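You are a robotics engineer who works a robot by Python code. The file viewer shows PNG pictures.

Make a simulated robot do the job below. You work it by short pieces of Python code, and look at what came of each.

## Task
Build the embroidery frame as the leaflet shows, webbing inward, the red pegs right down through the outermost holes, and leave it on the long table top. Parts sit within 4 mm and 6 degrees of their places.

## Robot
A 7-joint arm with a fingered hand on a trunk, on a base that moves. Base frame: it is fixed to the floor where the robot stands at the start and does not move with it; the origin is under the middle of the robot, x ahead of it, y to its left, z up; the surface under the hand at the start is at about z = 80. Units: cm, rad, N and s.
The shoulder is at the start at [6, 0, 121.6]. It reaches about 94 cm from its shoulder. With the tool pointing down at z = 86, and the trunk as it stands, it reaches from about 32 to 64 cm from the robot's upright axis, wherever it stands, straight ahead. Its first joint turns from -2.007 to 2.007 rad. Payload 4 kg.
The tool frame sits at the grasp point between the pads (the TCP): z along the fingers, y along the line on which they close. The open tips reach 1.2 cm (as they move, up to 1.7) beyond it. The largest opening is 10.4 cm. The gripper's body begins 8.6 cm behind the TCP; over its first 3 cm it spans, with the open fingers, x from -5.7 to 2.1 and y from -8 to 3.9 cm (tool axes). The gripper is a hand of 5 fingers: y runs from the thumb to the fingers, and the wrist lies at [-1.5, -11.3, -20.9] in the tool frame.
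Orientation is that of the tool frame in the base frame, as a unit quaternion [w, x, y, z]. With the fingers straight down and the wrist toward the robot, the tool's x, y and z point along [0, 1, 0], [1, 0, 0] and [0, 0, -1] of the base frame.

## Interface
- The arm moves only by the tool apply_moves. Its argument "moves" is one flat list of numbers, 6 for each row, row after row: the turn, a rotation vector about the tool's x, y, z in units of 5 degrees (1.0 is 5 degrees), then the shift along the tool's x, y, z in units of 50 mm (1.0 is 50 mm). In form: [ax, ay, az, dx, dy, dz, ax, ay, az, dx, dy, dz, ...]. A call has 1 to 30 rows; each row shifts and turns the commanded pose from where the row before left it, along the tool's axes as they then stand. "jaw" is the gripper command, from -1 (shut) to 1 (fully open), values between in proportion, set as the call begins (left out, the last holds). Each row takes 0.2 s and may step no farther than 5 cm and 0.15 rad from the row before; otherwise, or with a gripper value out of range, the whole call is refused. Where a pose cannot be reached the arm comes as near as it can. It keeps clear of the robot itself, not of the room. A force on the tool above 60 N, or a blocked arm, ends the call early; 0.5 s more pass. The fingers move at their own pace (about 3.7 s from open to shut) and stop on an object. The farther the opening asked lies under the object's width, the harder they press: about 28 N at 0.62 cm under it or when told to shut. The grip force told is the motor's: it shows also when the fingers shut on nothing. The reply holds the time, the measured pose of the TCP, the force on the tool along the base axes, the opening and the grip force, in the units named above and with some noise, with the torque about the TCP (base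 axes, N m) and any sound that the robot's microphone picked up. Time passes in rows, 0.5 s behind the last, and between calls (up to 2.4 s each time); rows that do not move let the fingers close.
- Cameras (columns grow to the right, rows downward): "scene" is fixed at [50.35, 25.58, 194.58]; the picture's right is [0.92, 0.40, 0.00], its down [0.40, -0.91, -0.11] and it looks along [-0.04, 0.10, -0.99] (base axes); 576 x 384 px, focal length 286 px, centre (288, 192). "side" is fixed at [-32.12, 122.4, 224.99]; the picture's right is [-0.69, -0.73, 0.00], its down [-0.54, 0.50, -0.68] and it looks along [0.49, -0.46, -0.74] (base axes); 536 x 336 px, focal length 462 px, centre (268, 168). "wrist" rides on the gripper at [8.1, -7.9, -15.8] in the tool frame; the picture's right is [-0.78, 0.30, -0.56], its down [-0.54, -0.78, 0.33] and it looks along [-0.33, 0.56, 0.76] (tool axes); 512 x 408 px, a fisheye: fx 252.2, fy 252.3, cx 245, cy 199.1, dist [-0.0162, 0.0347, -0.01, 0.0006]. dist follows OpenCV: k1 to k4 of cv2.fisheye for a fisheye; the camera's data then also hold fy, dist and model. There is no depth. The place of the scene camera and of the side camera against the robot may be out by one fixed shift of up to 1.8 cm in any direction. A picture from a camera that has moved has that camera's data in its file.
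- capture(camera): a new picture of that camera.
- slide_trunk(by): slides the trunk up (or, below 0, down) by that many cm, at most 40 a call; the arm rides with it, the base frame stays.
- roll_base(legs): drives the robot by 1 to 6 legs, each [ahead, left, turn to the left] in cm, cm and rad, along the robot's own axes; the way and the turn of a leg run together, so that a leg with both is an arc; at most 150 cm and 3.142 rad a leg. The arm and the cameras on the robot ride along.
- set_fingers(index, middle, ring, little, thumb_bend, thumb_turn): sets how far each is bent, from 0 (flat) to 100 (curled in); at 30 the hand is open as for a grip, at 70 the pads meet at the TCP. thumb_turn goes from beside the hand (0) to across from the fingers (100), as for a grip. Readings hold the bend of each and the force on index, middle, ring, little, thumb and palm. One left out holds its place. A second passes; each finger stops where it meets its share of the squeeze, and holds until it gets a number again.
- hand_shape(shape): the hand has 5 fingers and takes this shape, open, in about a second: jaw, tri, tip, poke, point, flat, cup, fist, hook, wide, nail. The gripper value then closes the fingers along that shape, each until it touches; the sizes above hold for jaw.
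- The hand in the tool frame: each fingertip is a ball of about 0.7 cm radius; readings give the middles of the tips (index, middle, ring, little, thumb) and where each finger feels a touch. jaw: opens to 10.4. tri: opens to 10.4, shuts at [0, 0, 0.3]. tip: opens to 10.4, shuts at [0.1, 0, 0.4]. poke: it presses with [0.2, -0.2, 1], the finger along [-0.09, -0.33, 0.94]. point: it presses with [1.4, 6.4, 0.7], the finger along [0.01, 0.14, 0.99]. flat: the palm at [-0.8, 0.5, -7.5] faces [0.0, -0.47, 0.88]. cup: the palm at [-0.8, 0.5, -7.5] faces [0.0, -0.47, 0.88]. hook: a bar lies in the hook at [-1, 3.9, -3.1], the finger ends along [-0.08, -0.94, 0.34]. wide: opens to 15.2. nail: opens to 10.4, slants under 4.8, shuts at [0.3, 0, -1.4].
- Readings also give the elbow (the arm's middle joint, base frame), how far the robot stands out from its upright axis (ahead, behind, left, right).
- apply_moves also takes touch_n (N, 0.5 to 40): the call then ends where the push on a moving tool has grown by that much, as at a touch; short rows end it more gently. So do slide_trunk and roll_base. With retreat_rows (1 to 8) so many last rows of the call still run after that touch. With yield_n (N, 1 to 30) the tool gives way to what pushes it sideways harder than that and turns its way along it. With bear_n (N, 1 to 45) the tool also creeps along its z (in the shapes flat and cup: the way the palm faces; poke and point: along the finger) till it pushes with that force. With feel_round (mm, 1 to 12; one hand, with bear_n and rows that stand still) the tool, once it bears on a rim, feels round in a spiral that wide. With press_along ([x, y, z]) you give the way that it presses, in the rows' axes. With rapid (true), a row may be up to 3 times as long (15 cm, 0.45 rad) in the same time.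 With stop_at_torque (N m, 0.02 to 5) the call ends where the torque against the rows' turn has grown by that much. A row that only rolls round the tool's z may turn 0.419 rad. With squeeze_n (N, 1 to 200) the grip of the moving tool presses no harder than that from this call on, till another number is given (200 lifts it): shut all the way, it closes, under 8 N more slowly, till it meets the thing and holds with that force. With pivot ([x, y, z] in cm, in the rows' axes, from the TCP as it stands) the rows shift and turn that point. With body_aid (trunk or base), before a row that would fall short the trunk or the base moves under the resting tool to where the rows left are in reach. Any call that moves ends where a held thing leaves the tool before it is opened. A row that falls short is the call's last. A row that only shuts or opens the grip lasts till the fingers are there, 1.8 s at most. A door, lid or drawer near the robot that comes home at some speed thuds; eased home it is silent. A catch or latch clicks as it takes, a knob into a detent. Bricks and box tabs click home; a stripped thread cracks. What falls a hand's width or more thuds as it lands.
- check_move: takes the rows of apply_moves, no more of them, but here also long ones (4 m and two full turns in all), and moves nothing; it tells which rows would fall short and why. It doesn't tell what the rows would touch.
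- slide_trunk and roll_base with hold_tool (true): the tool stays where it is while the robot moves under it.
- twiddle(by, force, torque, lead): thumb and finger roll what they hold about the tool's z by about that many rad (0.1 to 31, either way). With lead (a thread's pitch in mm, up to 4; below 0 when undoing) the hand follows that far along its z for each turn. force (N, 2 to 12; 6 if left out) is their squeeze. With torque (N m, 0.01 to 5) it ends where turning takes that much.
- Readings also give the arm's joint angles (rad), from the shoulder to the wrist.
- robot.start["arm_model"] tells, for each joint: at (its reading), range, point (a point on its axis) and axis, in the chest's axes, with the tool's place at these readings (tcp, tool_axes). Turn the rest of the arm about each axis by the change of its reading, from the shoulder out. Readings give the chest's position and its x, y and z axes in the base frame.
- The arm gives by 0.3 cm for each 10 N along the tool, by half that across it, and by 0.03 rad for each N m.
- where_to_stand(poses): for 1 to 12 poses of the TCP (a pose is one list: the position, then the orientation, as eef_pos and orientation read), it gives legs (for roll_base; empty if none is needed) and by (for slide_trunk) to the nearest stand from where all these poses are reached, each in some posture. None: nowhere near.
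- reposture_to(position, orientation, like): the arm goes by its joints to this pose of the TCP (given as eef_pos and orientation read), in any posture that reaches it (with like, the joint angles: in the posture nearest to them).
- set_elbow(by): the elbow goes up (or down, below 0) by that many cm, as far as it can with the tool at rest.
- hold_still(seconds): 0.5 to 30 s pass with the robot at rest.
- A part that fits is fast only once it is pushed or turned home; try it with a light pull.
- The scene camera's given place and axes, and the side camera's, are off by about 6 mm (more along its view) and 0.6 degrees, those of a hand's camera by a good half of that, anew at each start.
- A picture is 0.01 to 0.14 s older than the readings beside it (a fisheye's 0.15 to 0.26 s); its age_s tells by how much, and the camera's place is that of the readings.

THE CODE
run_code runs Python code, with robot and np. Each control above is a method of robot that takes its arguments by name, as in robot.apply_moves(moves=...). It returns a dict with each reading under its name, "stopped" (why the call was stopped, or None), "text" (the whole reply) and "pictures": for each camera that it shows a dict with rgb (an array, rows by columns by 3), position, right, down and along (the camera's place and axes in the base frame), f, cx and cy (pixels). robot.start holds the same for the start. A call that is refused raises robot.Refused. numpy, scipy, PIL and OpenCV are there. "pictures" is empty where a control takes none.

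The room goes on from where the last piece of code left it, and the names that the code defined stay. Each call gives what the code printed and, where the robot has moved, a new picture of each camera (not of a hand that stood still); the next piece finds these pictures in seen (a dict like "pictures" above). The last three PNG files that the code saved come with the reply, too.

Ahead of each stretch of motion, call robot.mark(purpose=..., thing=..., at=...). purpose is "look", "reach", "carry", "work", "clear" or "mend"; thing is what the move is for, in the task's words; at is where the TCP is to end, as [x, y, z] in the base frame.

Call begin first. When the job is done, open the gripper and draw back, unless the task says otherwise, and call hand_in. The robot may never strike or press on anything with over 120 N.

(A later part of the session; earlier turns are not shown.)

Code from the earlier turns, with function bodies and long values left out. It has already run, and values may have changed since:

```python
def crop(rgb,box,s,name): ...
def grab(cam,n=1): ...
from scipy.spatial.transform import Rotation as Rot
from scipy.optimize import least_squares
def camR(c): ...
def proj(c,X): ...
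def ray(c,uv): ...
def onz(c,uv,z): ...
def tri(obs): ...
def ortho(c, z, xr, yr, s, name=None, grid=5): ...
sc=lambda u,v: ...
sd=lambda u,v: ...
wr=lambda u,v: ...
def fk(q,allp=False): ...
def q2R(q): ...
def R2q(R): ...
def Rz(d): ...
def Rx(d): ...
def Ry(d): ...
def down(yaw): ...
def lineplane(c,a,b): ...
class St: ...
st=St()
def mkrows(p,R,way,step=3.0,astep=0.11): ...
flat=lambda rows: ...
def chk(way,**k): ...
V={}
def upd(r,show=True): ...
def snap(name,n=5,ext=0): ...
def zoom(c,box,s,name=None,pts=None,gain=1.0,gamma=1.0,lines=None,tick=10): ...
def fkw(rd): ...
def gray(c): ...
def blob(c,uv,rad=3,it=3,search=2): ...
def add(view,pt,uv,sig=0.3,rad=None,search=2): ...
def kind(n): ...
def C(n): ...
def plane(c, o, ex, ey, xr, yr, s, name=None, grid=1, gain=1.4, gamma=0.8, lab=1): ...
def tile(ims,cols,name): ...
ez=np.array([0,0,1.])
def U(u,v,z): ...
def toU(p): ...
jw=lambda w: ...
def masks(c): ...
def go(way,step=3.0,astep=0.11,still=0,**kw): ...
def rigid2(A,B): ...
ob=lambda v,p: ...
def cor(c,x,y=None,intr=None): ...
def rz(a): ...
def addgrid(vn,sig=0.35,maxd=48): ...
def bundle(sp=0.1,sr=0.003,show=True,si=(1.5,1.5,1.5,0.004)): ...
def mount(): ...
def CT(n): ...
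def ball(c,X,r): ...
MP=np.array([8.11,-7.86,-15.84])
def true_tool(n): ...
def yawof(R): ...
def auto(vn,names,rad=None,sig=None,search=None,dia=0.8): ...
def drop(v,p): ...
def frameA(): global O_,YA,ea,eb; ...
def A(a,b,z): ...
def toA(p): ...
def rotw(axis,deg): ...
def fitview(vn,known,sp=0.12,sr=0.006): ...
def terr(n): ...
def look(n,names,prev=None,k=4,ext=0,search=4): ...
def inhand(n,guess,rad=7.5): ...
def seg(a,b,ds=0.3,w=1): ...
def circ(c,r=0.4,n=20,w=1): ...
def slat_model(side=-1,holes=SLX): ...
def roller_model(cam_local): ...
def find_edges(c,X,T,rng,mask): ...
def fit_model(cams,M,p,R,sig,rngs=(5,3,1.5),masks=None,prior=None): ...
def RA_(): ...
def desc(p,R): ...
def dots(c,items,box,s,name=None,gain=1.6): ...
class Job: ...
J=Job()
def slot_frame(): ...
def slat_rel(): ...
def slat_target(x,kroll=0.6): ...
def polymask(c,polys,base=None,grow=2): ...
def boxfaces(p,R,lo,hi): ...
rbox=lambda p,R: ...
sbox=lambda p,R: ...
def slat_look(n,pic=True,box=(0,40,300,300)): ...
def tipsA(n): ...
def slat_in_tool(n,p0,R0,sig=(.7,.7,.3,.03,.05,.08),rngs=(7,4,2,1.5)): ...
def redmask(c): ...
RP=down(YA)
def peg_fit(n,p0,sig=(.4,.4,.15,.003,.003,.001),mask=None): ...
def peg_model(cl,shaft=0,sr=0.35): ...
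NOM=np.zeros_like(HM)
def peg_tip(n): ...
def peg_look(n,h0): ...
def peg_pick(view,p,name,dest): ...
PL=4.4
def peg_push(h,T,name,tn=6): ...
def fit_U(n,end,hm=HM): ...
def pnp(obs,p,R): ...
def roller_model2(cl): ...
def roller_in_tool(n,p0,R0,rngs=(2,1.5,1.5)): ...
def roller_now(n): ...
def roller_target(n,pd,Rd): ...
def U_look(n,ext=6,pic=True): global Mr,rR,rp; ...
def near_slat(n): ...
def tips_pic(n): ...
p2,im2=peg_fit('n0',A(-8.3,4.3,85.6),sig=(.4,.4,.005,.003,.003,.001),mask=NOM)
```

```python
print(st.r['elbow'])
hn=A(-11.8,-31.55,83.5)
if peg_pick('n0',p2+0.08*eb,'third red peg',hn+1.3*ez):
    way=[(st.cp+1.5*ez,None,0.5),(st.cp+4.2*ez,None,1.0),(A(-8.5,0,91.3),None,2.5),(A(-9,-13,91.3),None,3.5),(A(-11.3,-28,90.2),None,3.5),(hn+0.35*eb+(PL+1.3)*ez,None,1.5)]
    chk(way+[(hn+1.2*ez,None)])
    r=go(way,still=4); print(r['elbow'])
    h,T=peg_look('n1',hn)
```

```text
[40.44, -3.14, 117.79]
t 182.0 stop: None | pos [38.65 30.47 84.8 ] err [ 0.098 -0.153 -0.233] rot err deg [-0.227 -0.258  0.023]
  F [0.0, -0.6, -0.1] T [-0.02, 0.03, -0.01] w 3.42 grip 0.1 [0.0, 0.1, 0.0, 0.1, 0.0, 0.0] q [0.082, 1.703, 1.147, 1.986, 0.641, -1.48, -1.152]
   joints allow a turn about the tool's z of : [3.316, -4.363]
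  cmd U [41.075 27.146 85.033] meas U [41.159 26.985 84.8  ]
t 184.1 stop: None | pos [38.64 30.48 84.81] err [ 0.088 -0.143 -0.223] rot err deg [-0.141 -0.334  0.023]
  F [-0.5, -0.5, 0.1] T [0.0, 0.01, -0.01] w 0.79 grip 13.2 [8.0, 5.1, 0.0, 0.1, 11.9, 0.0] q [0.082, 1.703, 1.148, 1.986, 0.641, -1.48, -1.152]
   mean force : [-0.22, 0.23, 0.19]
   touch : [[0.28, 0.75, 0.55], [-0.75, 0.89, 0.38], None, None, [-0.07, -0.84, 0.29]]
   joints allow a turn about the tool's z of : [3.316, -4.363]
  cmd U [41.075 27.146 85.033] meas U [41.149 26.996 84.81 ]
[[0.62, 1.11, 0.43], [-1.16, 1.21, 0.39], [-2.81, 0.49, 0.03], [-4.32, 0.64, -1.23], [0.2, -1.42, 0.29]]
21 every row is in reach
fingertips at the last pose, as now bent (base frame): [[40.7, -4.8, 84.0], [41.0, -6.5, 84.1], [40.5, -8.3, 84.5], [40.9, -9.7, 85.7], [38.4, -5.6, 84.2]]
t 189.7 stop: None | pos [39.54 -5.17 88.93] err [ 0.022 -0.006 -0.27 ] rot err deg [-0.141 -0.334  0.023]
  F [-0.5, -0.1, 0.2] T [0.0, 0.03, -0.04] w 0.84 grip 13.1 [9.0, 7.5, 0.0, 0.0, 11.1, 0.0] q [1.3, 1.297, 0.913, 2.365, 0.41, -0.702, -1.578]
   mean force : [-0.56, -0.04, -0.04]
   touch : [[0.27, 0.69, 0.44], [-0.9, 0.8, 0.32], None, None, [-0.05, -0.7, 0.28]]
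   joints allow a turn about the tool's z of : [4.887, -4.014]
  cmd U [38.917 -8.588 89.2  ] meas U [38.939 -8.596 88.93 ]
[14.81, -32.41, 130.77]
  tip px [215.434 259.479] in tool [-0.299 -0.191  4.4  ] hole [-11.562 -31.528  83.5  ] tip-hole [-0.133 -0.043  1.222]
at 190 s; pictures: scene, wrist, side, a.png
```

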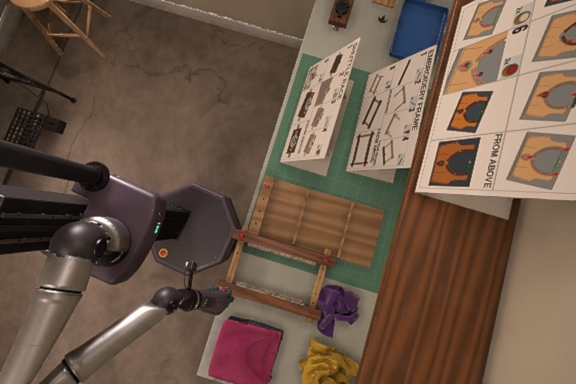

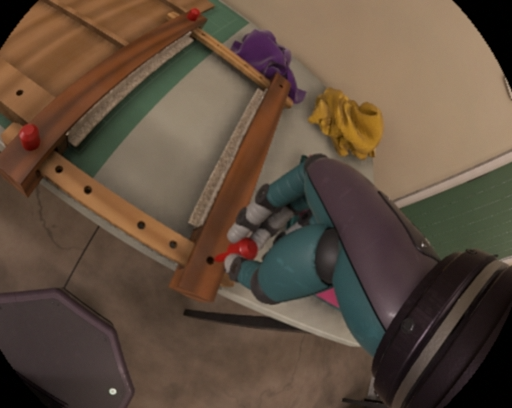

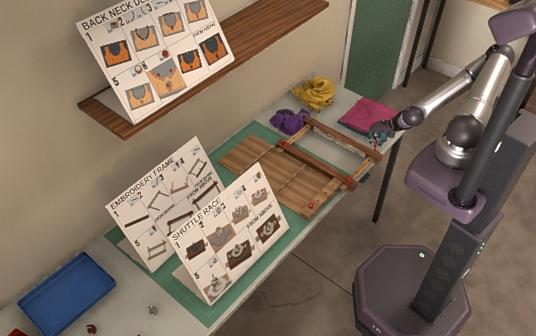

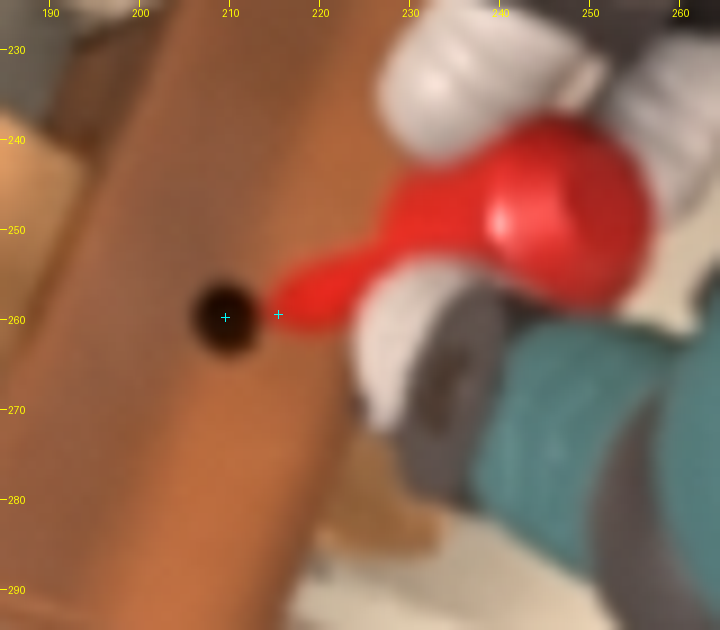

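```python
def peg_push2(n,h,T,top_px,name,tn=6):
    ct=CT(n); tp,tR=true_tool(n); top=tp+tR@onz(ct,top_px,PL-5.2); ax=(T-top)/np.linalg.norm(T-top)
    rv=0.8*np.cross(ax,-ez); print('lean',np.degrees(np.linalg.norm(rv))/0.8); dR=Rot.from_rotvec(rv).as_matrix()
    p1=st.cp+(h+0.3*ez+dR@(tp-T))-tp
    robot.mark(purpose='work',thing=name+', down through the outermost hole',at=list(p1-3.4*ez))
    r=go([(p1,dR@st.cR,0.35,0.02),(p1-3.9*ez,None,0.22)],touch_n=tn)
    print('depth',V[n]['tp'][2]-st.p[2]-(T-h)[2]); return r
r=peg_push2('n1',h,T,(251.7,247.8),'third red peg')
snap('n2',4); zoom(V['n2'],(130,180,330,320),5,'a.png',gain=1.5)
```

```text
lean 3.7565193885325296
t 194.3 stop: stopped in row 21: the force on the tool changed by as much as was asked; the commanded pose now lies on the row's line, as far along as the tool got | pos [39.46 -5.   84.7 ] err [ 0.008 -0.023  0.055] rot err deg [ 0.201 -0.027  0.028]
  F [-0.9, -1.6, 1.1] T [0.02, -0.01, -0.02] w 0.86 grip 12.8 [8.2, 8.0, 0.1, 0.1, 13.5, 0.0] q [1.309, 1.489, 0.827, 2.321, 0.208, -0.81, -1.587]
   touch : [[0.24, 0.71, 0.4], [-0.77, 0.77, 0.37], None, None, [-0.14, -0.78, 0.46]]
   joints allow a turn about the tool's z of : [0.873, -4.189]
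   stopped in row 21 : the force on the tool changed by as much as was asked; the commanded pose now lies on the row's line, as far along as the tool got
  cmd U [38.868 -8.396 84.645] meas U [38.874 -8.42  84.7  ]
depth 3.0081680179940093
at 194 s; pictures: scene, wrist, side, a.png
```

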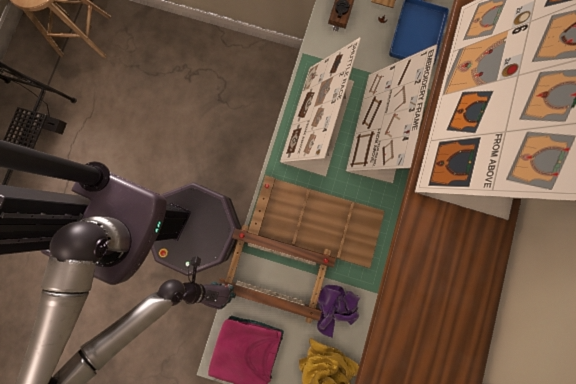

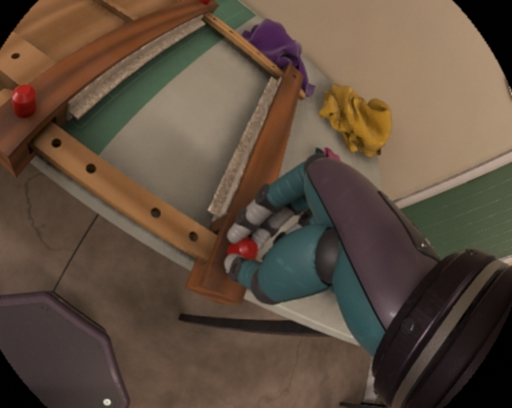

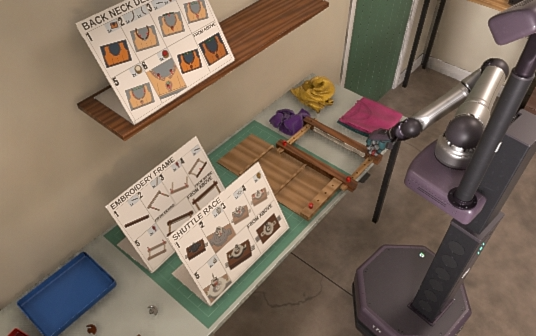

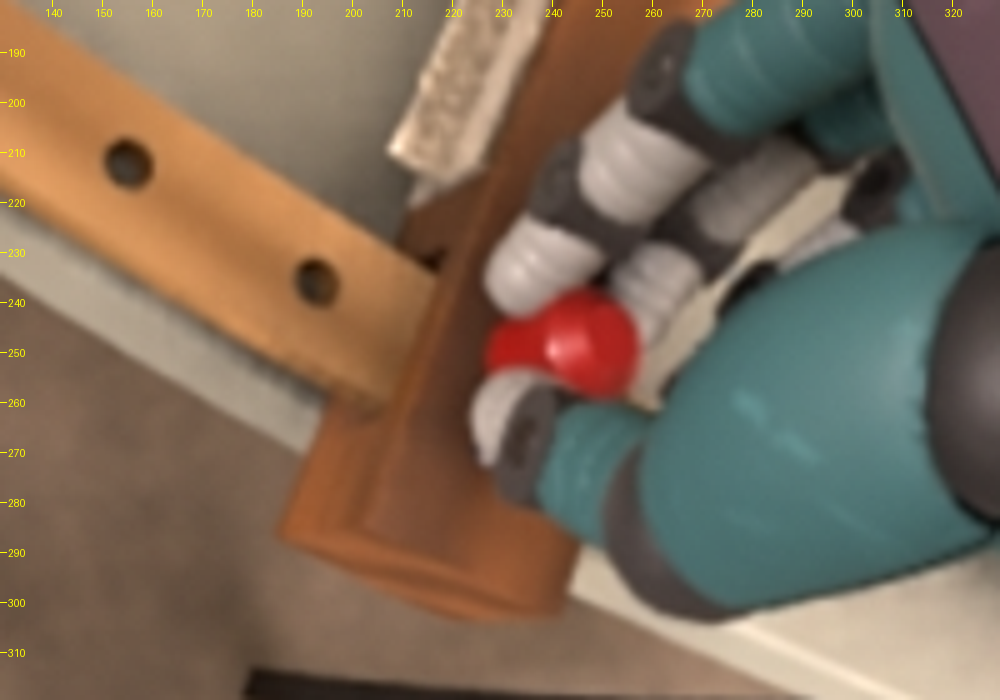

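```python
robot.mark(purpose='clear',thing='third red peg',at=list(st.cp+3*ez))
r=go([(st.cp+0.2*ez,None)],still=3,jaw=jw(3.4))
snap('n3',4)
robot.mark(purpose='reach',thing='fourth red peg',at=list(A(-8.25,9.45,84.95)))
r=go([(st.cp+2.8*ez,None,1.4),(A(-10.5,-24,89.5),RP,3),(A(-8.4,5,89.3),None,4),(A(-8.25,9.45,87.3),None,2)],still=4)
snap('o0',5,5); print(r['elbow'])
p1,im2=peg_fit('o0',A(-8.2,9.1,85.6),sig=(.4,.4,.005,.003,.003,.001),mask=NOM); terr('o0')
tile([im2,zoom(V['n3'],(195,210,275,290),7,gain=1.5)],2,'a.png')
```

```text
t 195.6 stop: None | pos [39.61 -4.88 84.73] err [ 0.158  0.097 -0.115] rot err deg [ 0.135 -0.274  0.03 ]
  F [-0.1, 0.5, -0.3] T [-0.01, 0.0, -0.02] w 3.5 grip 0.0 [0.0, 0.1, 0.1, 0.0, 0.0, 0.0] q [1.311, 1.482, 0.829, 2.323, 0.211, -0.806, -1.587]
   mean force : [-0.11, 0.01, 0.12]
   joints allow a turn about the tool's z of : [0.873, -4.189]
  cmd U [38.868 -8.396 84.845] meas U [39.034 -8.314 84.73 ]
t 200.4 stop: None | pos [38.19 35.58 87.27] err [ 0.242 -0.031 -0.03 ] rot err deg [-0.141 -0.334 -0.063]
  F [0.4, 0.6, 0.1] T [0.0, 0.02, -0.02] w 3.58 grip 0.0 [0.0, 0.0, 0.0, 0.0, 0.1, 0.0] q [-0.028, 1.765, 1.295, 1.895, 0.67, -1.587, -1.232]
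   mean force : [-0.15, -0.08, -0.19]
   joints allow a turn about the tool's z of : [4.014, -1.222]
  cmd U [40.908 32.168 87.3  ] meas U [41.146 32.116 87.27 ]
[39.8, 1.05, 114.91]
peg [-8.296  8.894 85.6  ] {'n': 101, 'med': 0.31, 'sd': array([0.02, 0.02, 0.01, 0.2 , 0.18, 0.06])}
o0 true [-8.082  9.186 87.258] true-cmd [ 0.168 -0.264 -0.042] rot [-0.135 -0.285 -0.071]
at 200 s; pictures: scene, wrist, side, a.png
```

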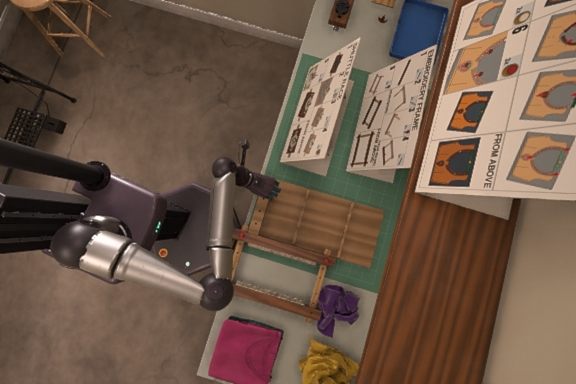

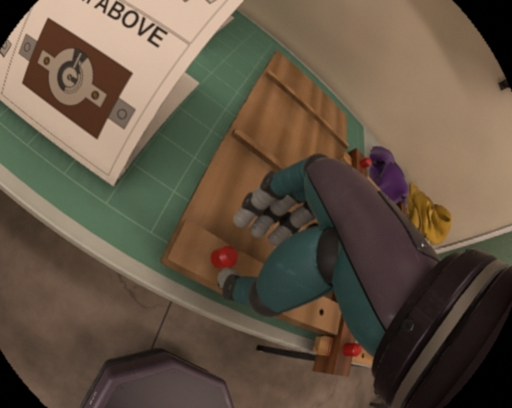

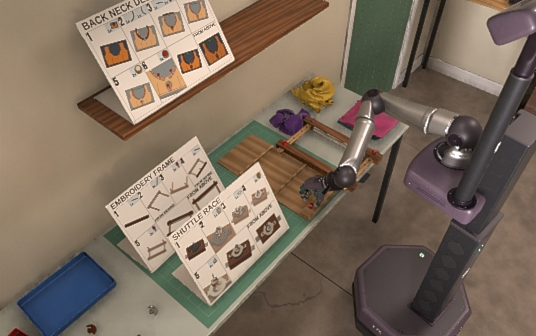

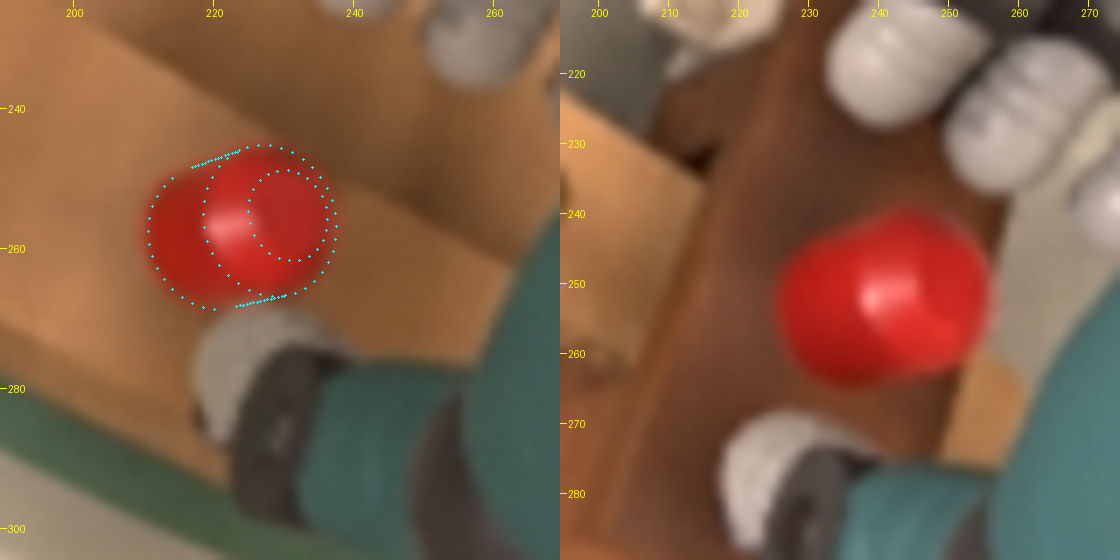

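```python
hf=A(21.15,-31.45,83.5)
if peg_pick('o0',p1+0.05*eb+0.05*ea,'fourth red peg',hf+1.3*ez):
    way=[(st.cp+1.5*ez,None,0.5),(st.cp+4.2*ez,None,1.0),(A(-5.5,5.5,90.5),None,2.5),(A(18,-28.5,90.2),None,4),(hf+0.35*eb-0.05*ea+(PL+1.4)*ez,None,1.5)]
    r=go(way,still=4); print(r['elbow'])
    h,T=peg_look('o1',hf)
```

```text
t 201.6 stop: None | pos [37.92 35.68 84.95] err [ 0.043  0.02  -0.041] rot err deg [-0.217 -0.419 -0.063]
  F [0.5, 0.8, 1.4] T [-0.03, 0.01, 0.02] w 3.58 grip 0.1 [0.0, 0.0, 0.0, 0.1, 0.0, 0.1] q [-0.04, 1.791, 1.251, 1.868, 0.637, -1.555, -1.208]
   joints allow a turn about the tool's z of : [3.316, -1.396]
  cmd U [40.841 32.223 84.991] meas U [40.885 32.239 84.95 ]
t 204.0 stop: None | pos [37.92 35.65 84.96] err [ 0.043 -0.01  -0.031] rot err deg [-0.131 -0.496  0.023]
  F [0.8, 1.1, 0.1] T [0.0, -0.01, 0.0] w 0.7 grip 8.8 [6.5, 4.9, 0.0, 0.1, 7.8, 0.0] q [-0.038, 1.791, 1.25, 1.869, 0.635, -1.555, -1.208]
   mean force : [0.35, 0.37, 0.25]
   touch : [[0.22, 0.48, 0.56], [-0.88, 0.59, 0.33], None, None, [-0.15, -1.02, 0.34]]
   joints allow a turn about the tool's z of : [3.316, -1.396]
  cmd U [40.841 32.223 84.991] meas U [40.883 32.209 84.96 ]
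[[0.58, 0.78, 0.5], [-1.07, 0.95, 0.35], [-2.85, 0.33, -0.01], [-4.3, 0.52, -1.18], [-0.05, -1.48, 0.28]]
t 210.4 stop: None | pos [72.3  -1.08 89.37] err [ 0.154 -0.136  0.07 ] rot err deg [-0.055 -0.41   0.023]
  F [0.0, 0.6, -0.1] T [0.03, 0.02, -0.02] w 0.66 grip 12.7 [7.7, 6.8, 0.1, 0.0, 10.7, 0.0] q [0.695, 1.607, 1.283, 1.281, 1.199, -0.728, -2.447]
   mean force : [0.19, -0.16, -0.06]
   touch : [[0.15, 0.46, 0.38], [-0.91, 0.59, 0.4], None, None, [-0.2, -1.02, 0.37]]
   joints allow a turn about the tool's z of : [1.92, -0.175]
  cmd U [71.789 -7.228 89.3  ] meas U [71.931 -7.377 89.37 ]
[33.19, -22.35, 120.31]
  tip px [216.106 260.326] in tool [-0.389 -0.231  4.4  ] hole [ 21.315 -31.572  83.5  ] tip-hole [-0.244 -0.134  1.65 ]
at 210 s; pictures: scene, wrist, side, a.png
```

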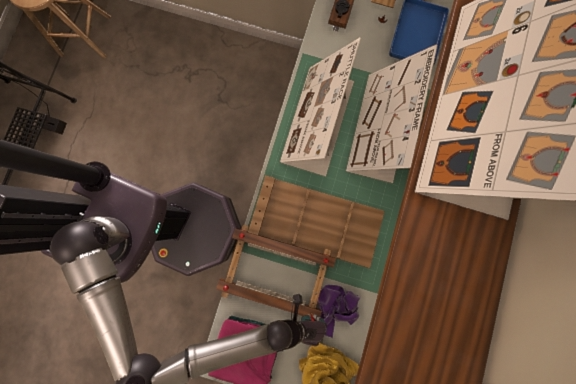

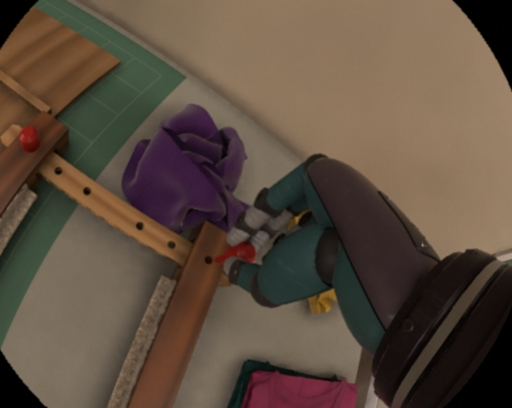

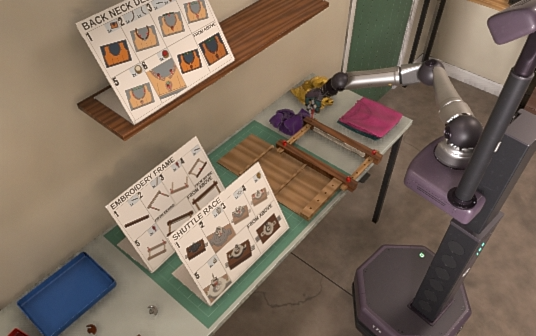

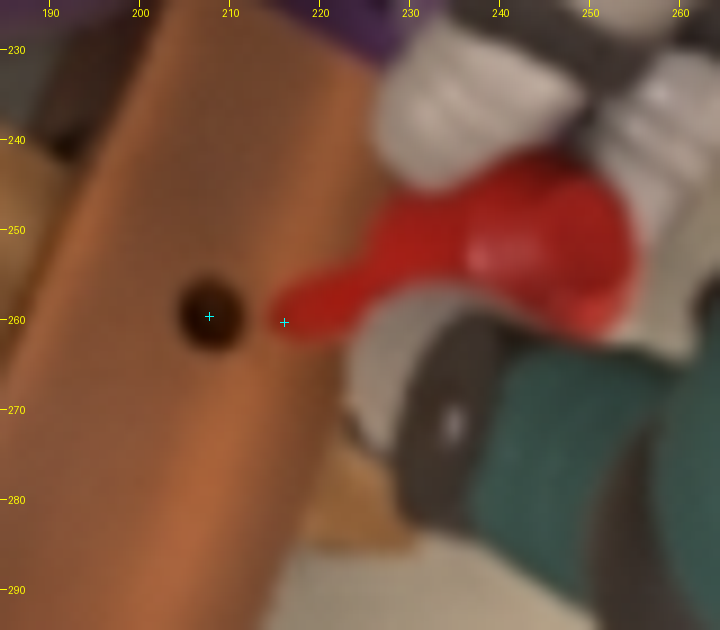

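```python
r=peg_push2('o1',h,T,(248.8,251.0),'fourth red peg')
snap('o2',4); zoom(V['o2'],(130,180,330,320),5,'a.png',gain=1.5)
```

```text
lean 0.5942359185353022
t 215.3 stop: stopped in row 22: the force on the tool changed by as much as was asked; the commanded pose now lies on the row's line, as far along as the tool got | pos [72.55 -0.84 84.85] err [ 0.148 -0.039 -0.083] rot err deg [ 0.074 -0.54   0.022]
  F [-0.9, -0.4, 1.7] T [-0.03, -0.02, 0.01] w 0.7 grip 13.1 [7.8, 8.1, 0.1, 0.1, 11.7, 0.0] q [0.661, 1.674, 1.23, 1.211, 1.164, -0.656, -2.435]
   touch : [[0.26, 0.42, 0.44], [-0.86, 0.6, 0.4], None, None, [-0.24, -0.99, 0.34]]
   joints allow a turn about the tool's z of : [1.745, -0.175]
   stopped in row 22 : the force on the tool changed by as much as was asked; the commanded pose now lies on the row's line, as far along as the tool got
  cmd U [72.057 -7.108 84.933] meas U [72.201 -7.16  84.85 ]
depth 2.8696559209391808
at 215 s; pictures: scene, wrist, side, a.png
```

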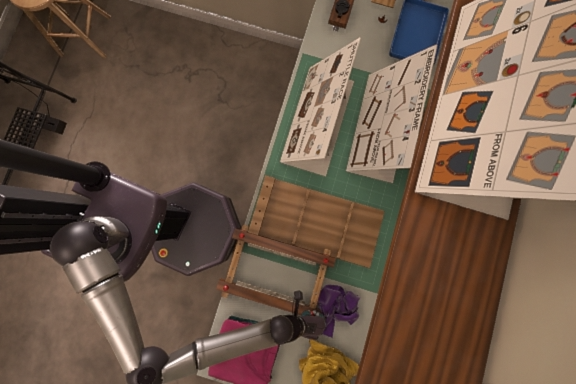

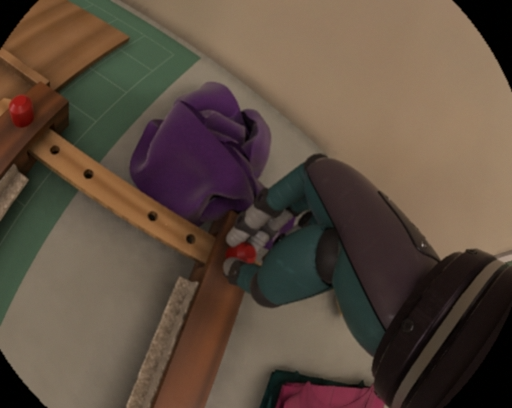

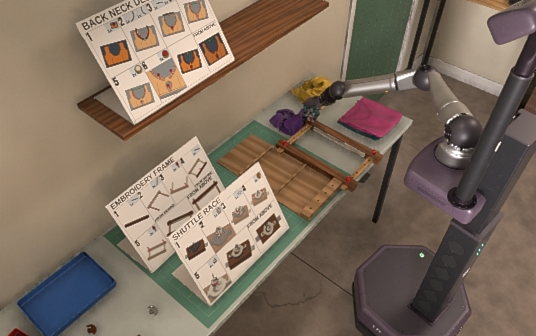

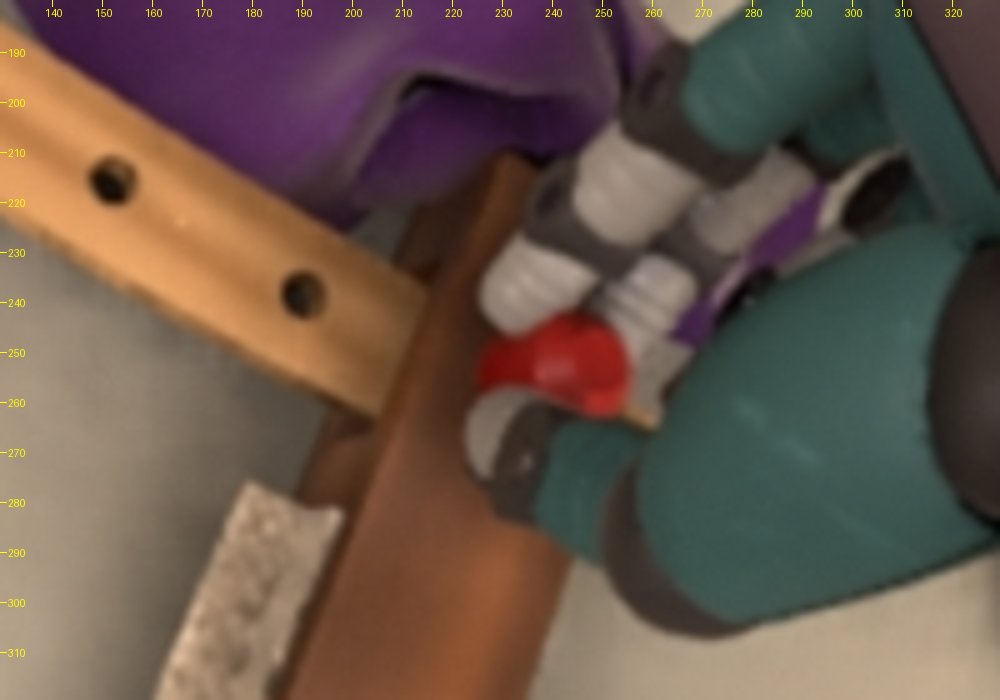

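```python
robot.mark(purpose='clear',thing='fourth red peg',at=list(st.cp+3*ez))
r=go([(st.cp+0.15*ez,None)],still=3,jaw=jw(3.8))
snap('o3',4)
Rpull=rotw(ea,-12)@down(YA+90)
print([ (RA_().T@Rpull@np.array(t)).round(2) for t in [(0.55,3.55,0.4),(0,-3.55,0.3)]])
robot.mark(purpose='reach',thing='parts tray, to slide it back to its place',at=list(A(9.3,11.7,82.05)))
r=go([(st.cp+2.8*ez,None,1.4)])
way=[(A(18,-22,90),down(25)),(A(10,8,89),Rpull),(A(9.3,11.7,84.5),None,2)]
chk(way+[(A(9.3,11.7,82),None),(A(9.3,4.4,82),None)])
r=go(way,still=4,jaw=jw(5.6),astep=0.12); print(r['elbow'])
snap('q0',5,8); print(tipsA('q0'))
plane(C('q0'),A(0,0,80.88),-eb,ea,(-22,5),(-5,20),35,'a.png',1)
plane(C('q0_s'),A(0,0,82.1),-eb,ea,(-22,48),(-18,45),15,'b.png',5)
zoom(V['o3'],(185,210,285,300),7,'c.png',gain=1.6)
```

```text
t 216.4 stop: None | pos [72.52 -0.81 84.86] err [ 0.118 -0.009 -0.223] rot err deg [ 0.074 -0.54   0.022]
  F [-0.9, 0.2, -0.1] T [0.0, 0.03, 0.0] w 3.79 grip 0.1 [0.0, 0.1, 0.0, 0.0, 0.0, 0.0] q [0.661, 1.674, 1.23, 1.215, 1.162, -0.656, -2.431]
   mean force : [0.04, 0.28, 0.11]
   joints allow a turn about the tool's z of : [1.745, -0.175]
  cmd U [72.057 -7.108 85.083] meas U [72.173 -7.127 84.86 ]
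[array([-0.55,  3.39, -1.13]), array([-0.  , -3.53,  0.44])]
t 217.3 stop: None | pos [72.36 -0.81 87.74] err [-0.042 -0.009 -0.143] rot err deg [ 0.15  -0.454 -0.064]
  F [0.6, -0.4, 0.7] T [-0.04, -0.02, 0.02] w 3.89 grip 0.0 [0.1, 0.0, 0.0, 0.0, 0.1, 0.1] q [0.675, 1.62, 1.246, 1.251, 1.208, -0.688, -2.44]
   joints allow a turn about the tool's z of : [1.92, -0.175]
  cmd U [72.057 -7.108 87.883] meas U [72.014 -7.114 87.74 ]
11 would fall short: row 4, 5, 6, 7, 8, 9, 10, 11 (row 4: joint 7 at its end (1 is at the shoulder); short by 6.7 cm and 0.279 rad; another posture of the arm reaches the last pose; with body_aid the robot looks for a place from which the rows are in reach)
fingertips at the last pose, as now bent (base frame): [[55.2, 35.1, 80.7], [56.9, 35.3, 80.7], [58.6, 35.6, 81.1], [60.0, 36.4, 82.3], [56.5, 30.1, 81.9]]
t 219.1 stop: None | pos [64.7  15.88 89.38] err [  9.622 -24.161   4.88 ] rot err deg [  7.902  -4.922 -51.43 ]
  F [0.0, 0.7, -0.5] T [0.0, -0.01, -0.01] w 5.46 grip 0.0 [0.1, 0.0, 0.0, 0.1, 0.1, 0.1] q [0.531, 1.599, 1.297, 1.4, 1.478, -0.709, -3.012]
   out of reach, approached as far as the arm can : row 8 (row 8: joint 7 at its end (1 is at the shoulder); short by 2.5 cm and 0.105 rad)
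   joints allow a turn about the tool's z of : [2.793, 0.0]
  cmd U [58.358 35.088 84.5  ] meas U [65.838 10.181 89.38 ]
[35.98, -17.71, 120.58]
[[ 18.325 -10.984  88.926]
 [ 19.415 -12.301  88.972]
 [ 20.501 -13.654  89.461]
 [ 21.632 -14.533  90.641]
 [ 13.139 -15.834  89.392]]
at 219 s; pictures: scene, wrist, side, a.png, b.png, c.png
```

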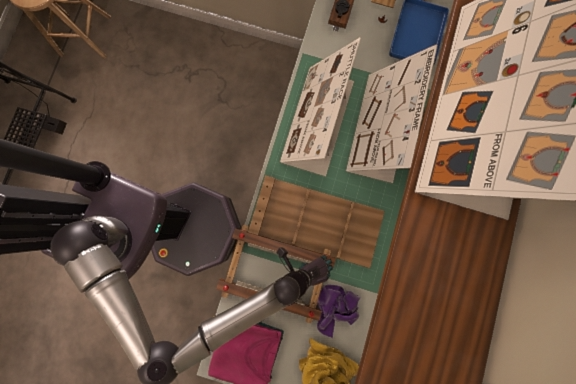

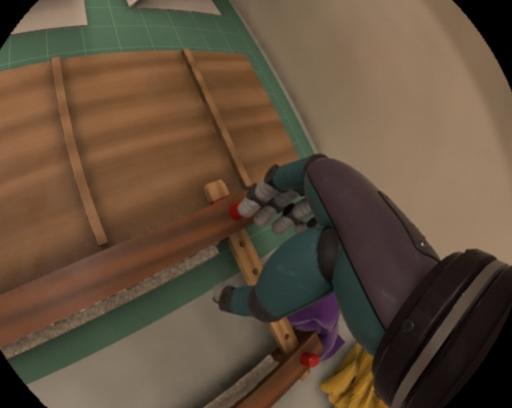

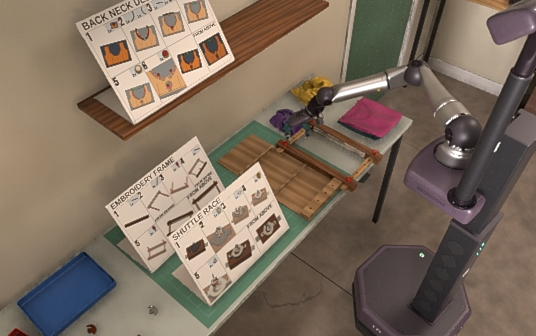

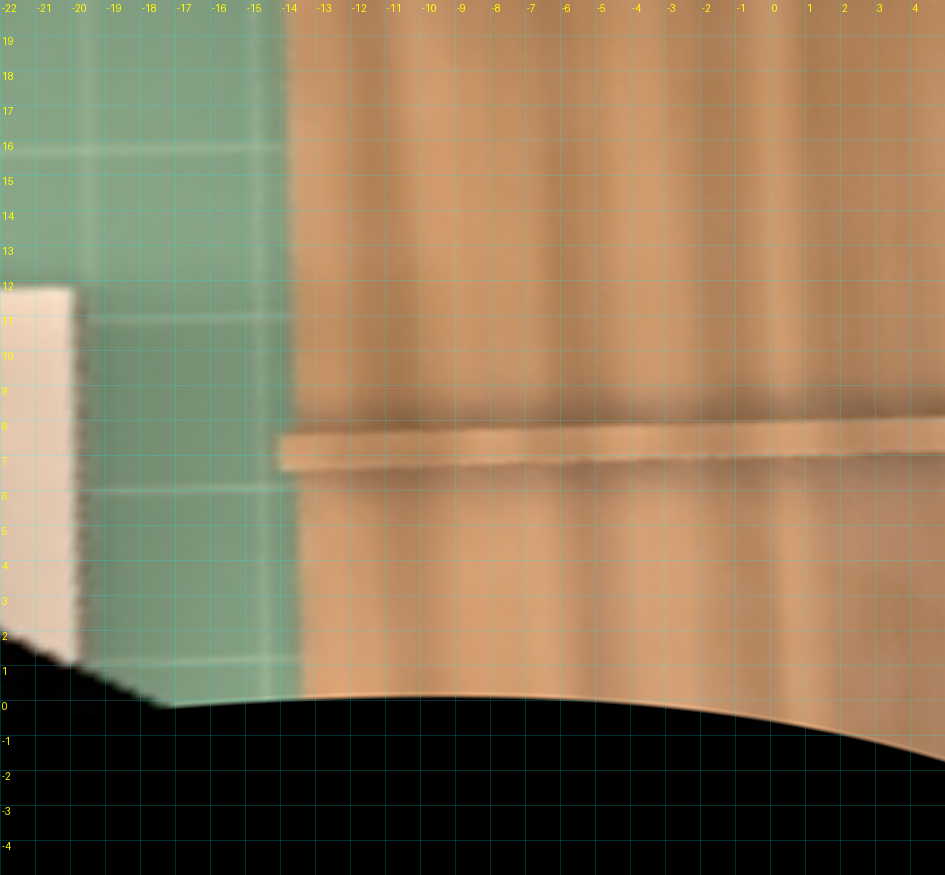

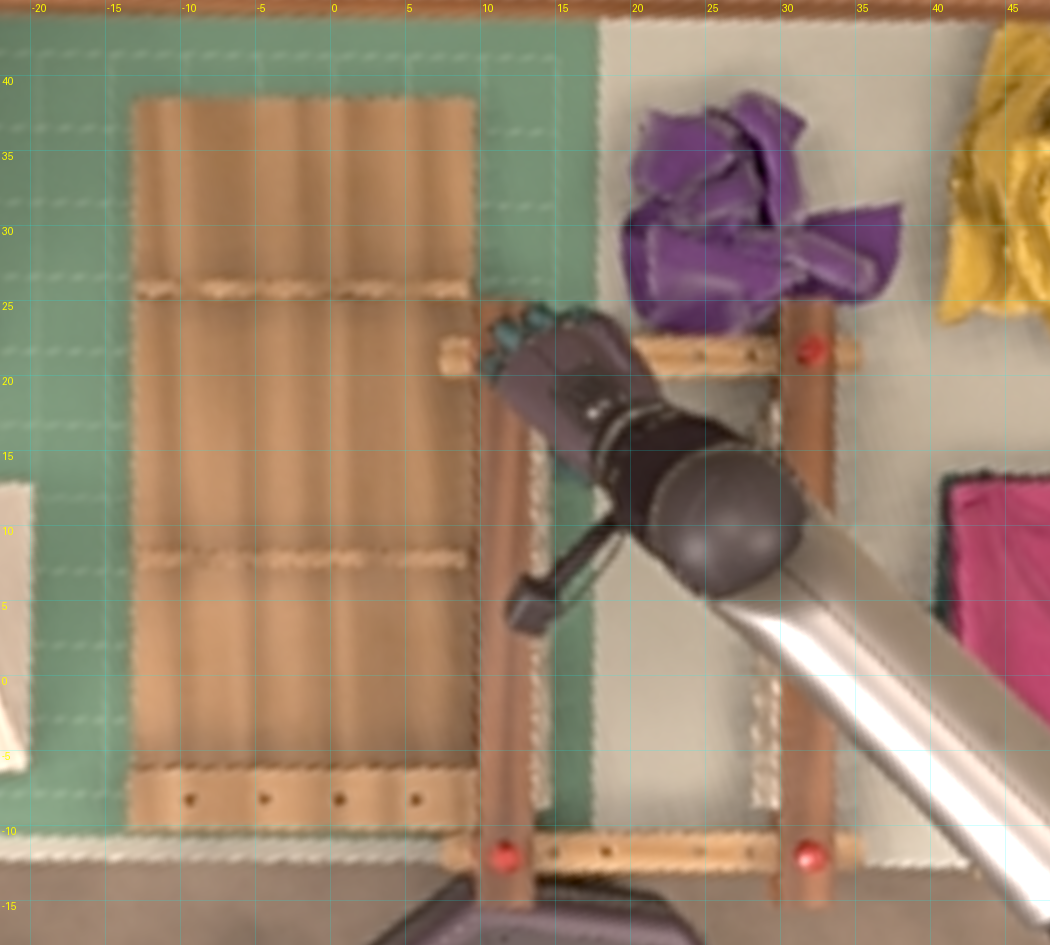

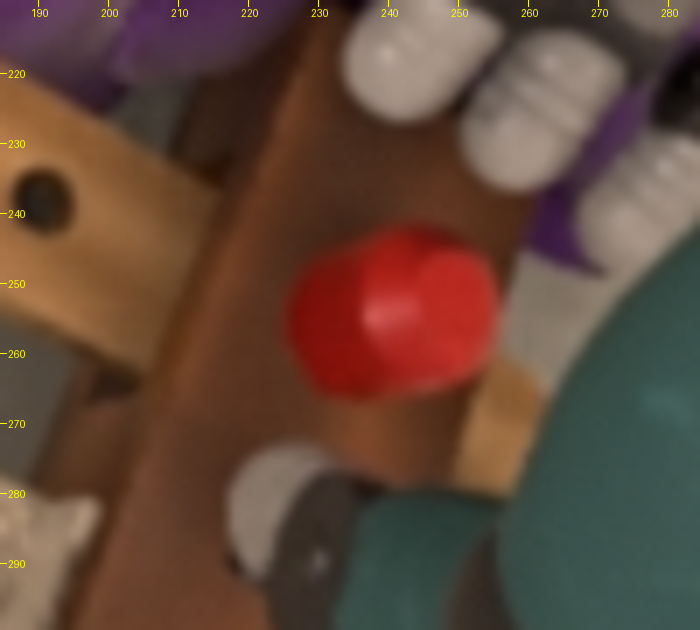

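```python
st.cp=st.p.copy(); st.cR=st.R.copy()
Cc=np.array(st.r['chest axes']).T; cpos=np.array(st.r['chest position']); qn=np.array(st.r['joint angles'])
def ik(p,R,like):
    def f(q):
        a,B=fk(q); return np.r_[cpos+Cc@a-p,30*Rot.from_matrix(Cc@B@R.T).as_rotvec(),0.05*(q-like)]
    return least_squares(f,np.array(like)).x
def sim(qa,qb):
    for s in np.linspace(0,1,9):
        a,B,pts=fk(qa+s*(qb-qa),True); a=cpos+Cc@a; print(round(s,2),'tcp',toA(a),'cam',toA(a+Cc@B@MP),'elbow',(cpos+Cc@pts[3]).round())
for like in ([-0.183,1.447,0.675,0.937,-0.044,0.75,-1.374],[-0.2,1.3,0.3,0.95,0.6,0.75,-1.9],[-0.3,1.2,0.0,0.95,1.0,0.8,-2.1]):
    qb=ik(A(9.5,9,89),Rpull,like); print(qb); sim(qn,qb)
print(ik(st.p,st.R,[0,1.2,0.3,1.4,2.5,-0.5,-3.0]),ik(st.p,st.R,[0,1.2,0.3,1.4,0.3,0.5,-1.2]))
```

```text
[-0.284  1.283  0.524  1.023 -0.123  0.747 -1.199]
0.0 tcp [ 15.755 -13.34   89.502] cam [  4.879 -10.862 105.44 ] elbow [ 36. -18. 121.]
0.12 tcp [ 19.929 -10.284  89.687] cam [  6.598  -7.682 103.614] elbow [ 38. -14. 122.]
0.25 tcp [22.633 -5.861 90.688] cam [  7.337  -4.671 102.65 ] elbow [ 39. -11. 123.]
0.38 tcp [23.348 -0.512 91.759] cam [  7.041  -1.937 102.27 ] elbow [ 40.  -8. 125.]
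0.5 tcp [21.971  4.848 92.24 ] cam [  5.928   0.281 102.251] elbow [ 41.  -4. 126.]
0.62 tcp [18.939  9.113 91.815] cam [  4.433   1.831 102.539] elbow [ 41.  -1. 127.]
0.75 tcp [15.156 11.371 90.658] cam [  3.022   2.816 103.23 ] elbow [ 40.   3. 129.]
0.88 tcp [11.711 11.238 89.413] cam [  1.993   3.594 104.433] elbow [ 39.   6. 130.]
1.0 tcp [ 9.5  9.  89. ] cam [  1.39    4.605 106.128] elbow [ 38.  10. 131.]
[-0.498  1.22   0.074  1.023  0.479  0.785 -1.501]
0.0 tcp [ 15.755 -13.34   89.502] cam [  4.879 -10.862 105.44 ] elbow [ 36. -18. 121.]
0.12 tcp [18.174 -9.707 87.513] cam [  5.583  -7.167 102.124] elbow [ 38. -14. 122.]
0.25 tcp [19.725 -5.586 86.456] cam [ 5.607 -4.155 99.764] elbow [ 40.  -9. 124.]
0.38 tcp [20.102 -1.132 86.031] cam [ 5.082 -1.763 98.379] elbow [ 41.  -5. 125.]
0.5 tcp [19.173  3.188 85.929] cam [ 4.202  0.031 97.944] elbow [ 41.  -0. 127.]
0.62 tcp [17.114  6.748 85.983] cam [ 3.227  1.298 98.469] elbow [ 40.   4. 129.]
0.75 tcp [14.406  8.998 86.268] cam [  2.394   2.246 100.001] elbow [ 39.   8. 130.]
0.88 tcp [11.685  9.694 87.112] cam [  1.813   3.218 102.573] elbow [ 37.  12. 132.]
1.0 tcp [ 9.5  9.  89. ] cam [  1.39    4.605 106.128] elbow [ 35.  16. 134.]
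[-0.639  1.229 -0.21   1.022  0.813  0.865 -1.645]
0.0 tcp [ 15.755 -13.34   89.502] cam [  4.879 -10.862 105.44 ] elbow [ 36. -18. 121.]
0.12 tcp [16.989 -9.203 86.006] cam [  4.869  -6.785 101.03 ] elbow [ 39. -13. 122.]
0.25 tcp [17.632 -5.272 83.598] cam [ 4.307 -3.835 97.699] elbow [ 40.  -8. 124.]
0.38 tcp [17.601 -1.482 82.222] cam [ 3.51  -1.814 95.631] elbow [ 41.  -3. 125.]
0.5 tcp [16.828  2.038 81.758] cam [ 2.73  -0.477 94.925] elbow [ 41.   2. 127.]
0.62 tcp [15.376  5.022 82.119] cam [ 2.143  0.47  95.633] elbow [ 40.   7. 129.]
0.75 tcp [13.469  7.211 83.329] cam [ 1.817  1.382 97.776] elbow [ 38.  12. 130.]
0.88 tcp [11.426  8.495 85.544] cam [  1.659   2.647 101.319] elbow [ 36.  16. 132.]
1.0 tcp [ 9.5  9.  89. ] cam [  1.39    4.605 106.128] elbow [ 33.  20. 133.]
[ 0.267  1.206  0.67   1.394  2.388 -0.264 -3.378] [ 0.061  1.103  0.33   1.394  0.384  0.22  -1.139]
at 219 s; pictures: none, as the robot has not moved
```

```python
tg=A(9.5,8.5,90); qb=ik(tg,Rpull,[-0.25,1.3,0.58,1.02,-0.2,0.75,-1.15]); sim(qn,qb)
robot.mark(purpose='reach',thing='parts tray, to slide it back to its place',at=list(A(9.3,11.7,82.05)))
r=robot.reposture_to(position=[float(x) for x in tg],orientation=[float(x) for x in R2q(Rpull)],like=[float(x) for x in qb])
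st.cp=tg.copy(); st.cR=Rpull.copy(); upd(r)
rr=chk([(A(9.3,11.7,84.3),None),(A(9.3,11.7,82),None),(A(9.3,4.4,82),None)])
if 'every row' in rr['text'] and np.linalg.norm(st.p-tg)<0.7:
    r=go([(A(9.3,11.7,84.0),None,1.8)],still=4)
    snap('q1',5,8); print(tipsA('q1'))
    plane(C('q1'),A(0,0,80.88),-eb,ea,(-22,5),(-5,20),35,'a.png',1)
```

```text
0.0 tcp [ 15.755 -13.34   89.502] cam [  4.879 -10.862 105.44 ] elbow [ 36. -18. 121.]
0.12 tcp [ 20.162 -10.354  90.115] cam [  6.697  -7.777 103.918] elbow [ 38. -15. 122.]
0.25 tcp [22.985 -5.899 91.545] cam [  7.492  -4.815 103.259] elbow [ 39. -11. 123.]
0.38 tcp [23.69  -0.464 92.959] cam [  7.19   -2.107 103.133] elbow [ 40.  -8. 125.]
0.5 tcp [22.2    4.967 93.64 ] cam [  6.029   0.077 103.287] elbow [ 40.  -5. 126.]
0.62 tcp [19.018  9.227 93.253] cam [  4.478   1.57  103.665] elbow [ 41.  -1. 128.]
0.75 tcp [15.119 11.372 92.   ] cam [  3.027   2.478 104.374] elbow [ 40.   2. 129.]
0.88 tcp [11.643 11.024 90.585] cam [  1.983   3.175 105.536] elbow [ 40.   5. 130.]
1.0 tcp [ 9.5  8.5 90. ] cam [  1.39    4.105 107.128] elbow [ 39.   8. 132.]
t 223.3 stop: None | pos [55.7  36.92 90.1 ] err [0.023 0.029 0.1  ] rot err deg [-0.088  0.065  0.064]
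  F [-0.7, 0.3, -0.3] T [-0.03, 0.0, 0.0] w 5.47 grip 0.0 [0.0, 0.0, 0.0, 0.0, 0.0, 0.0] q [-0.246, 1.272, 0.586, 1.045, -0.202, 0.759, -1.157]
3 every row is in reach
fingertips at the last pose, as now bent (base frame): [[55.0, 36.0, 80.9], [56.7, 36.3, 80.9], [58.3, 36.6, 81.3], [59.8, 37.3, 82.4], [56.4, 29.2, 82.5]]
t 225.0 stop: None | pos [55.07 40.24 83.89] err [-0.008  0.199 -0.11 ] rot err deg [-0.088  0.065  0.064]
  F [-0.3, 0.1, 1.0] T [0.01, 0.0, -0.01] w 5.47 grip 0.0 [0.0, 0.1, 0.0, 0.0, 0.0, 0.0] q [-0.333, 1.424, 0.567, 0.908, -0.213, 0.723, -1.155]
   mean force : [0.16, 0.3, -0.08]
   joints allow a turn about the tool's z of : [2.618, -0.524]
  cmd U [58.358 35.088 84.   ] meas U [58.368 35.287 83.89 ]
[[ 8.74  14.987 82.779]
 [10.45  15.026 82.756]
 [12.201 15.11  83.173]
 [13.633 15.627 84.234]
 [ 9.365  8.066 84.315]]
at 225 s; pictures: scene, wrist, side, a.png
```

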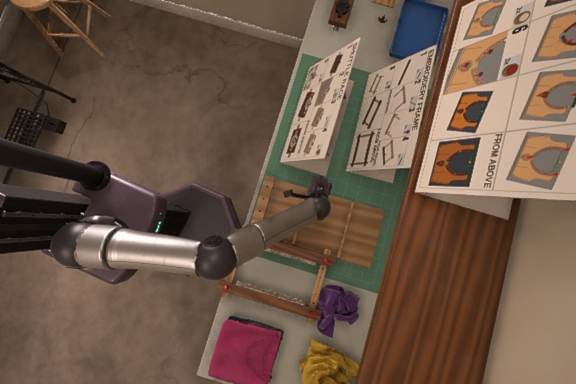

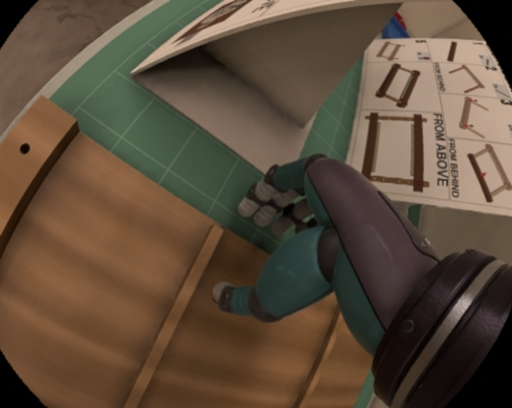

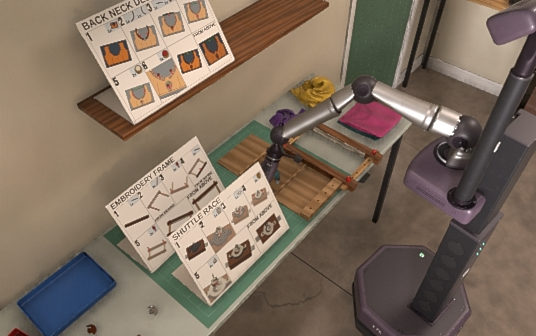

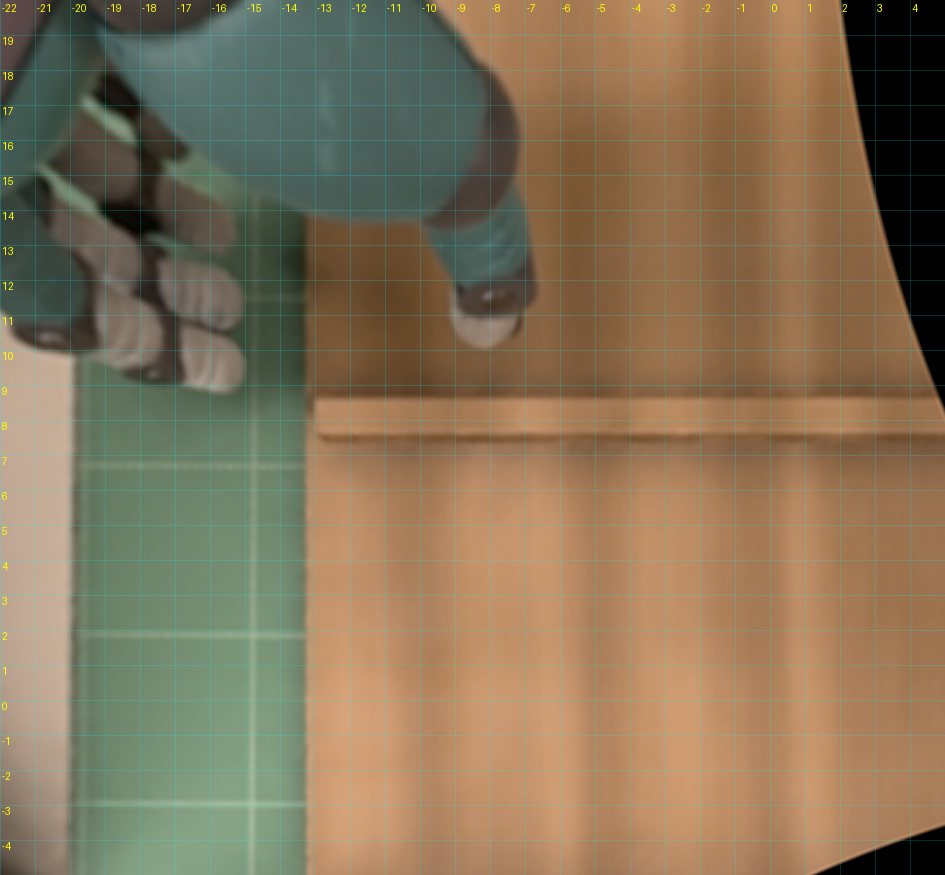

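```python
robot.mark(purpose='work',thing='parts tray and finished frame, slid back to the right',at=list(A(9.3,4.5,82.15)))
r=go([(A(9.3,11.4,82.15),None,0.6),(A(9.3,7.4,82.15),None,0.35)],touch_n=13)
def frame_state(n,db):
    c=C(n+'_s'); f=c['f32']; Y,X=np.mgrid[:f.shape[0],:f.shape[1]]; out=[]
    for a,b in((-11.8,-11.45),(21.2,-11.45),(-11.8,-31.45),(21.2,-31.45)):
        uv=proj(c,A(a,b+db,84.7))
        for it in range(3):
            w=np.clip(f[...,0]/(f[...,1]+5)-1.95,0,0.4)*(np.hypot(X-uv[0],Y-uv[1])<(6 if it==0 else 3.8)); uv=np.array([(w*X).sum(),(w*Y).sum()])/max(w.sum(),1e-6)
        out.append(toA(onz(c,uv,84.7))[:2])
    P=np.array(out); print('pegs',P.round(2).tolist())
    u=(P[1]-P[0]+P[3]-P[2]); u/=np.linalg.norm(u); print('yaw',np.degrees(np.arctan2(u[1],u[0])),'shear',(P[2]-P[0])@u,(P[3]-P[1])@u,'spans',np.linalg.norm(P[2]-P[0]),np.linalg.norm(P[3]-P[1]))
    plane(c,A(0,0,82.1),-eb,ea,(-22,52),(-18,45),15,'b.png',5)
snap('q2',2,8); frame_state('q0',0); frame_state('q2',-3)
```

```text
t 228.7 stop: None | pos [55.59 36.18 82.51] err [-0.027  0.405  0.36 ] rot err deg [0.719 0.128 0.176]
  F [-0.4, 7.8, 6.3] T [0.32, 0.03, 0.04] w 5.56 grip 0.0 [6.9, 6.9, 0.0, 0.1, 0.1, 0.0] q [-0.239, 1.426, 0.583, 0.986, -0.213, 0.677, -1.23]
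   touch : [[0.72, 3.52, 1.02], [-1.17, 3.5, 1.05], None, None, None]
   joints allow a turn about the tool's z of : [2.618, -0.698]
  cmd U [58.523 30.791 82.15 ] meas U [58.532 31.197 82.51 ]
pegs [[-11.77, -11.55], [-135.63, 52.04], [-11.53, -31.46], [21.19, -31.46]]
yaw 145.10011346220364 shear -11.5888231228812 -176.39234707608813 spans 19.912289146017546 177.66668239617485
pegs [[-12.23, -13.13], [21.01, -13.91], [-11.47, -33.24], [21.23, -33.83]]
yaw -1.181903857644649 shear 1.1731810728500052 0.6283435965247979 spans 20.12415306694612 19.91966991997305
at 229 s; pictures: scene, wrist, side, b.png
```

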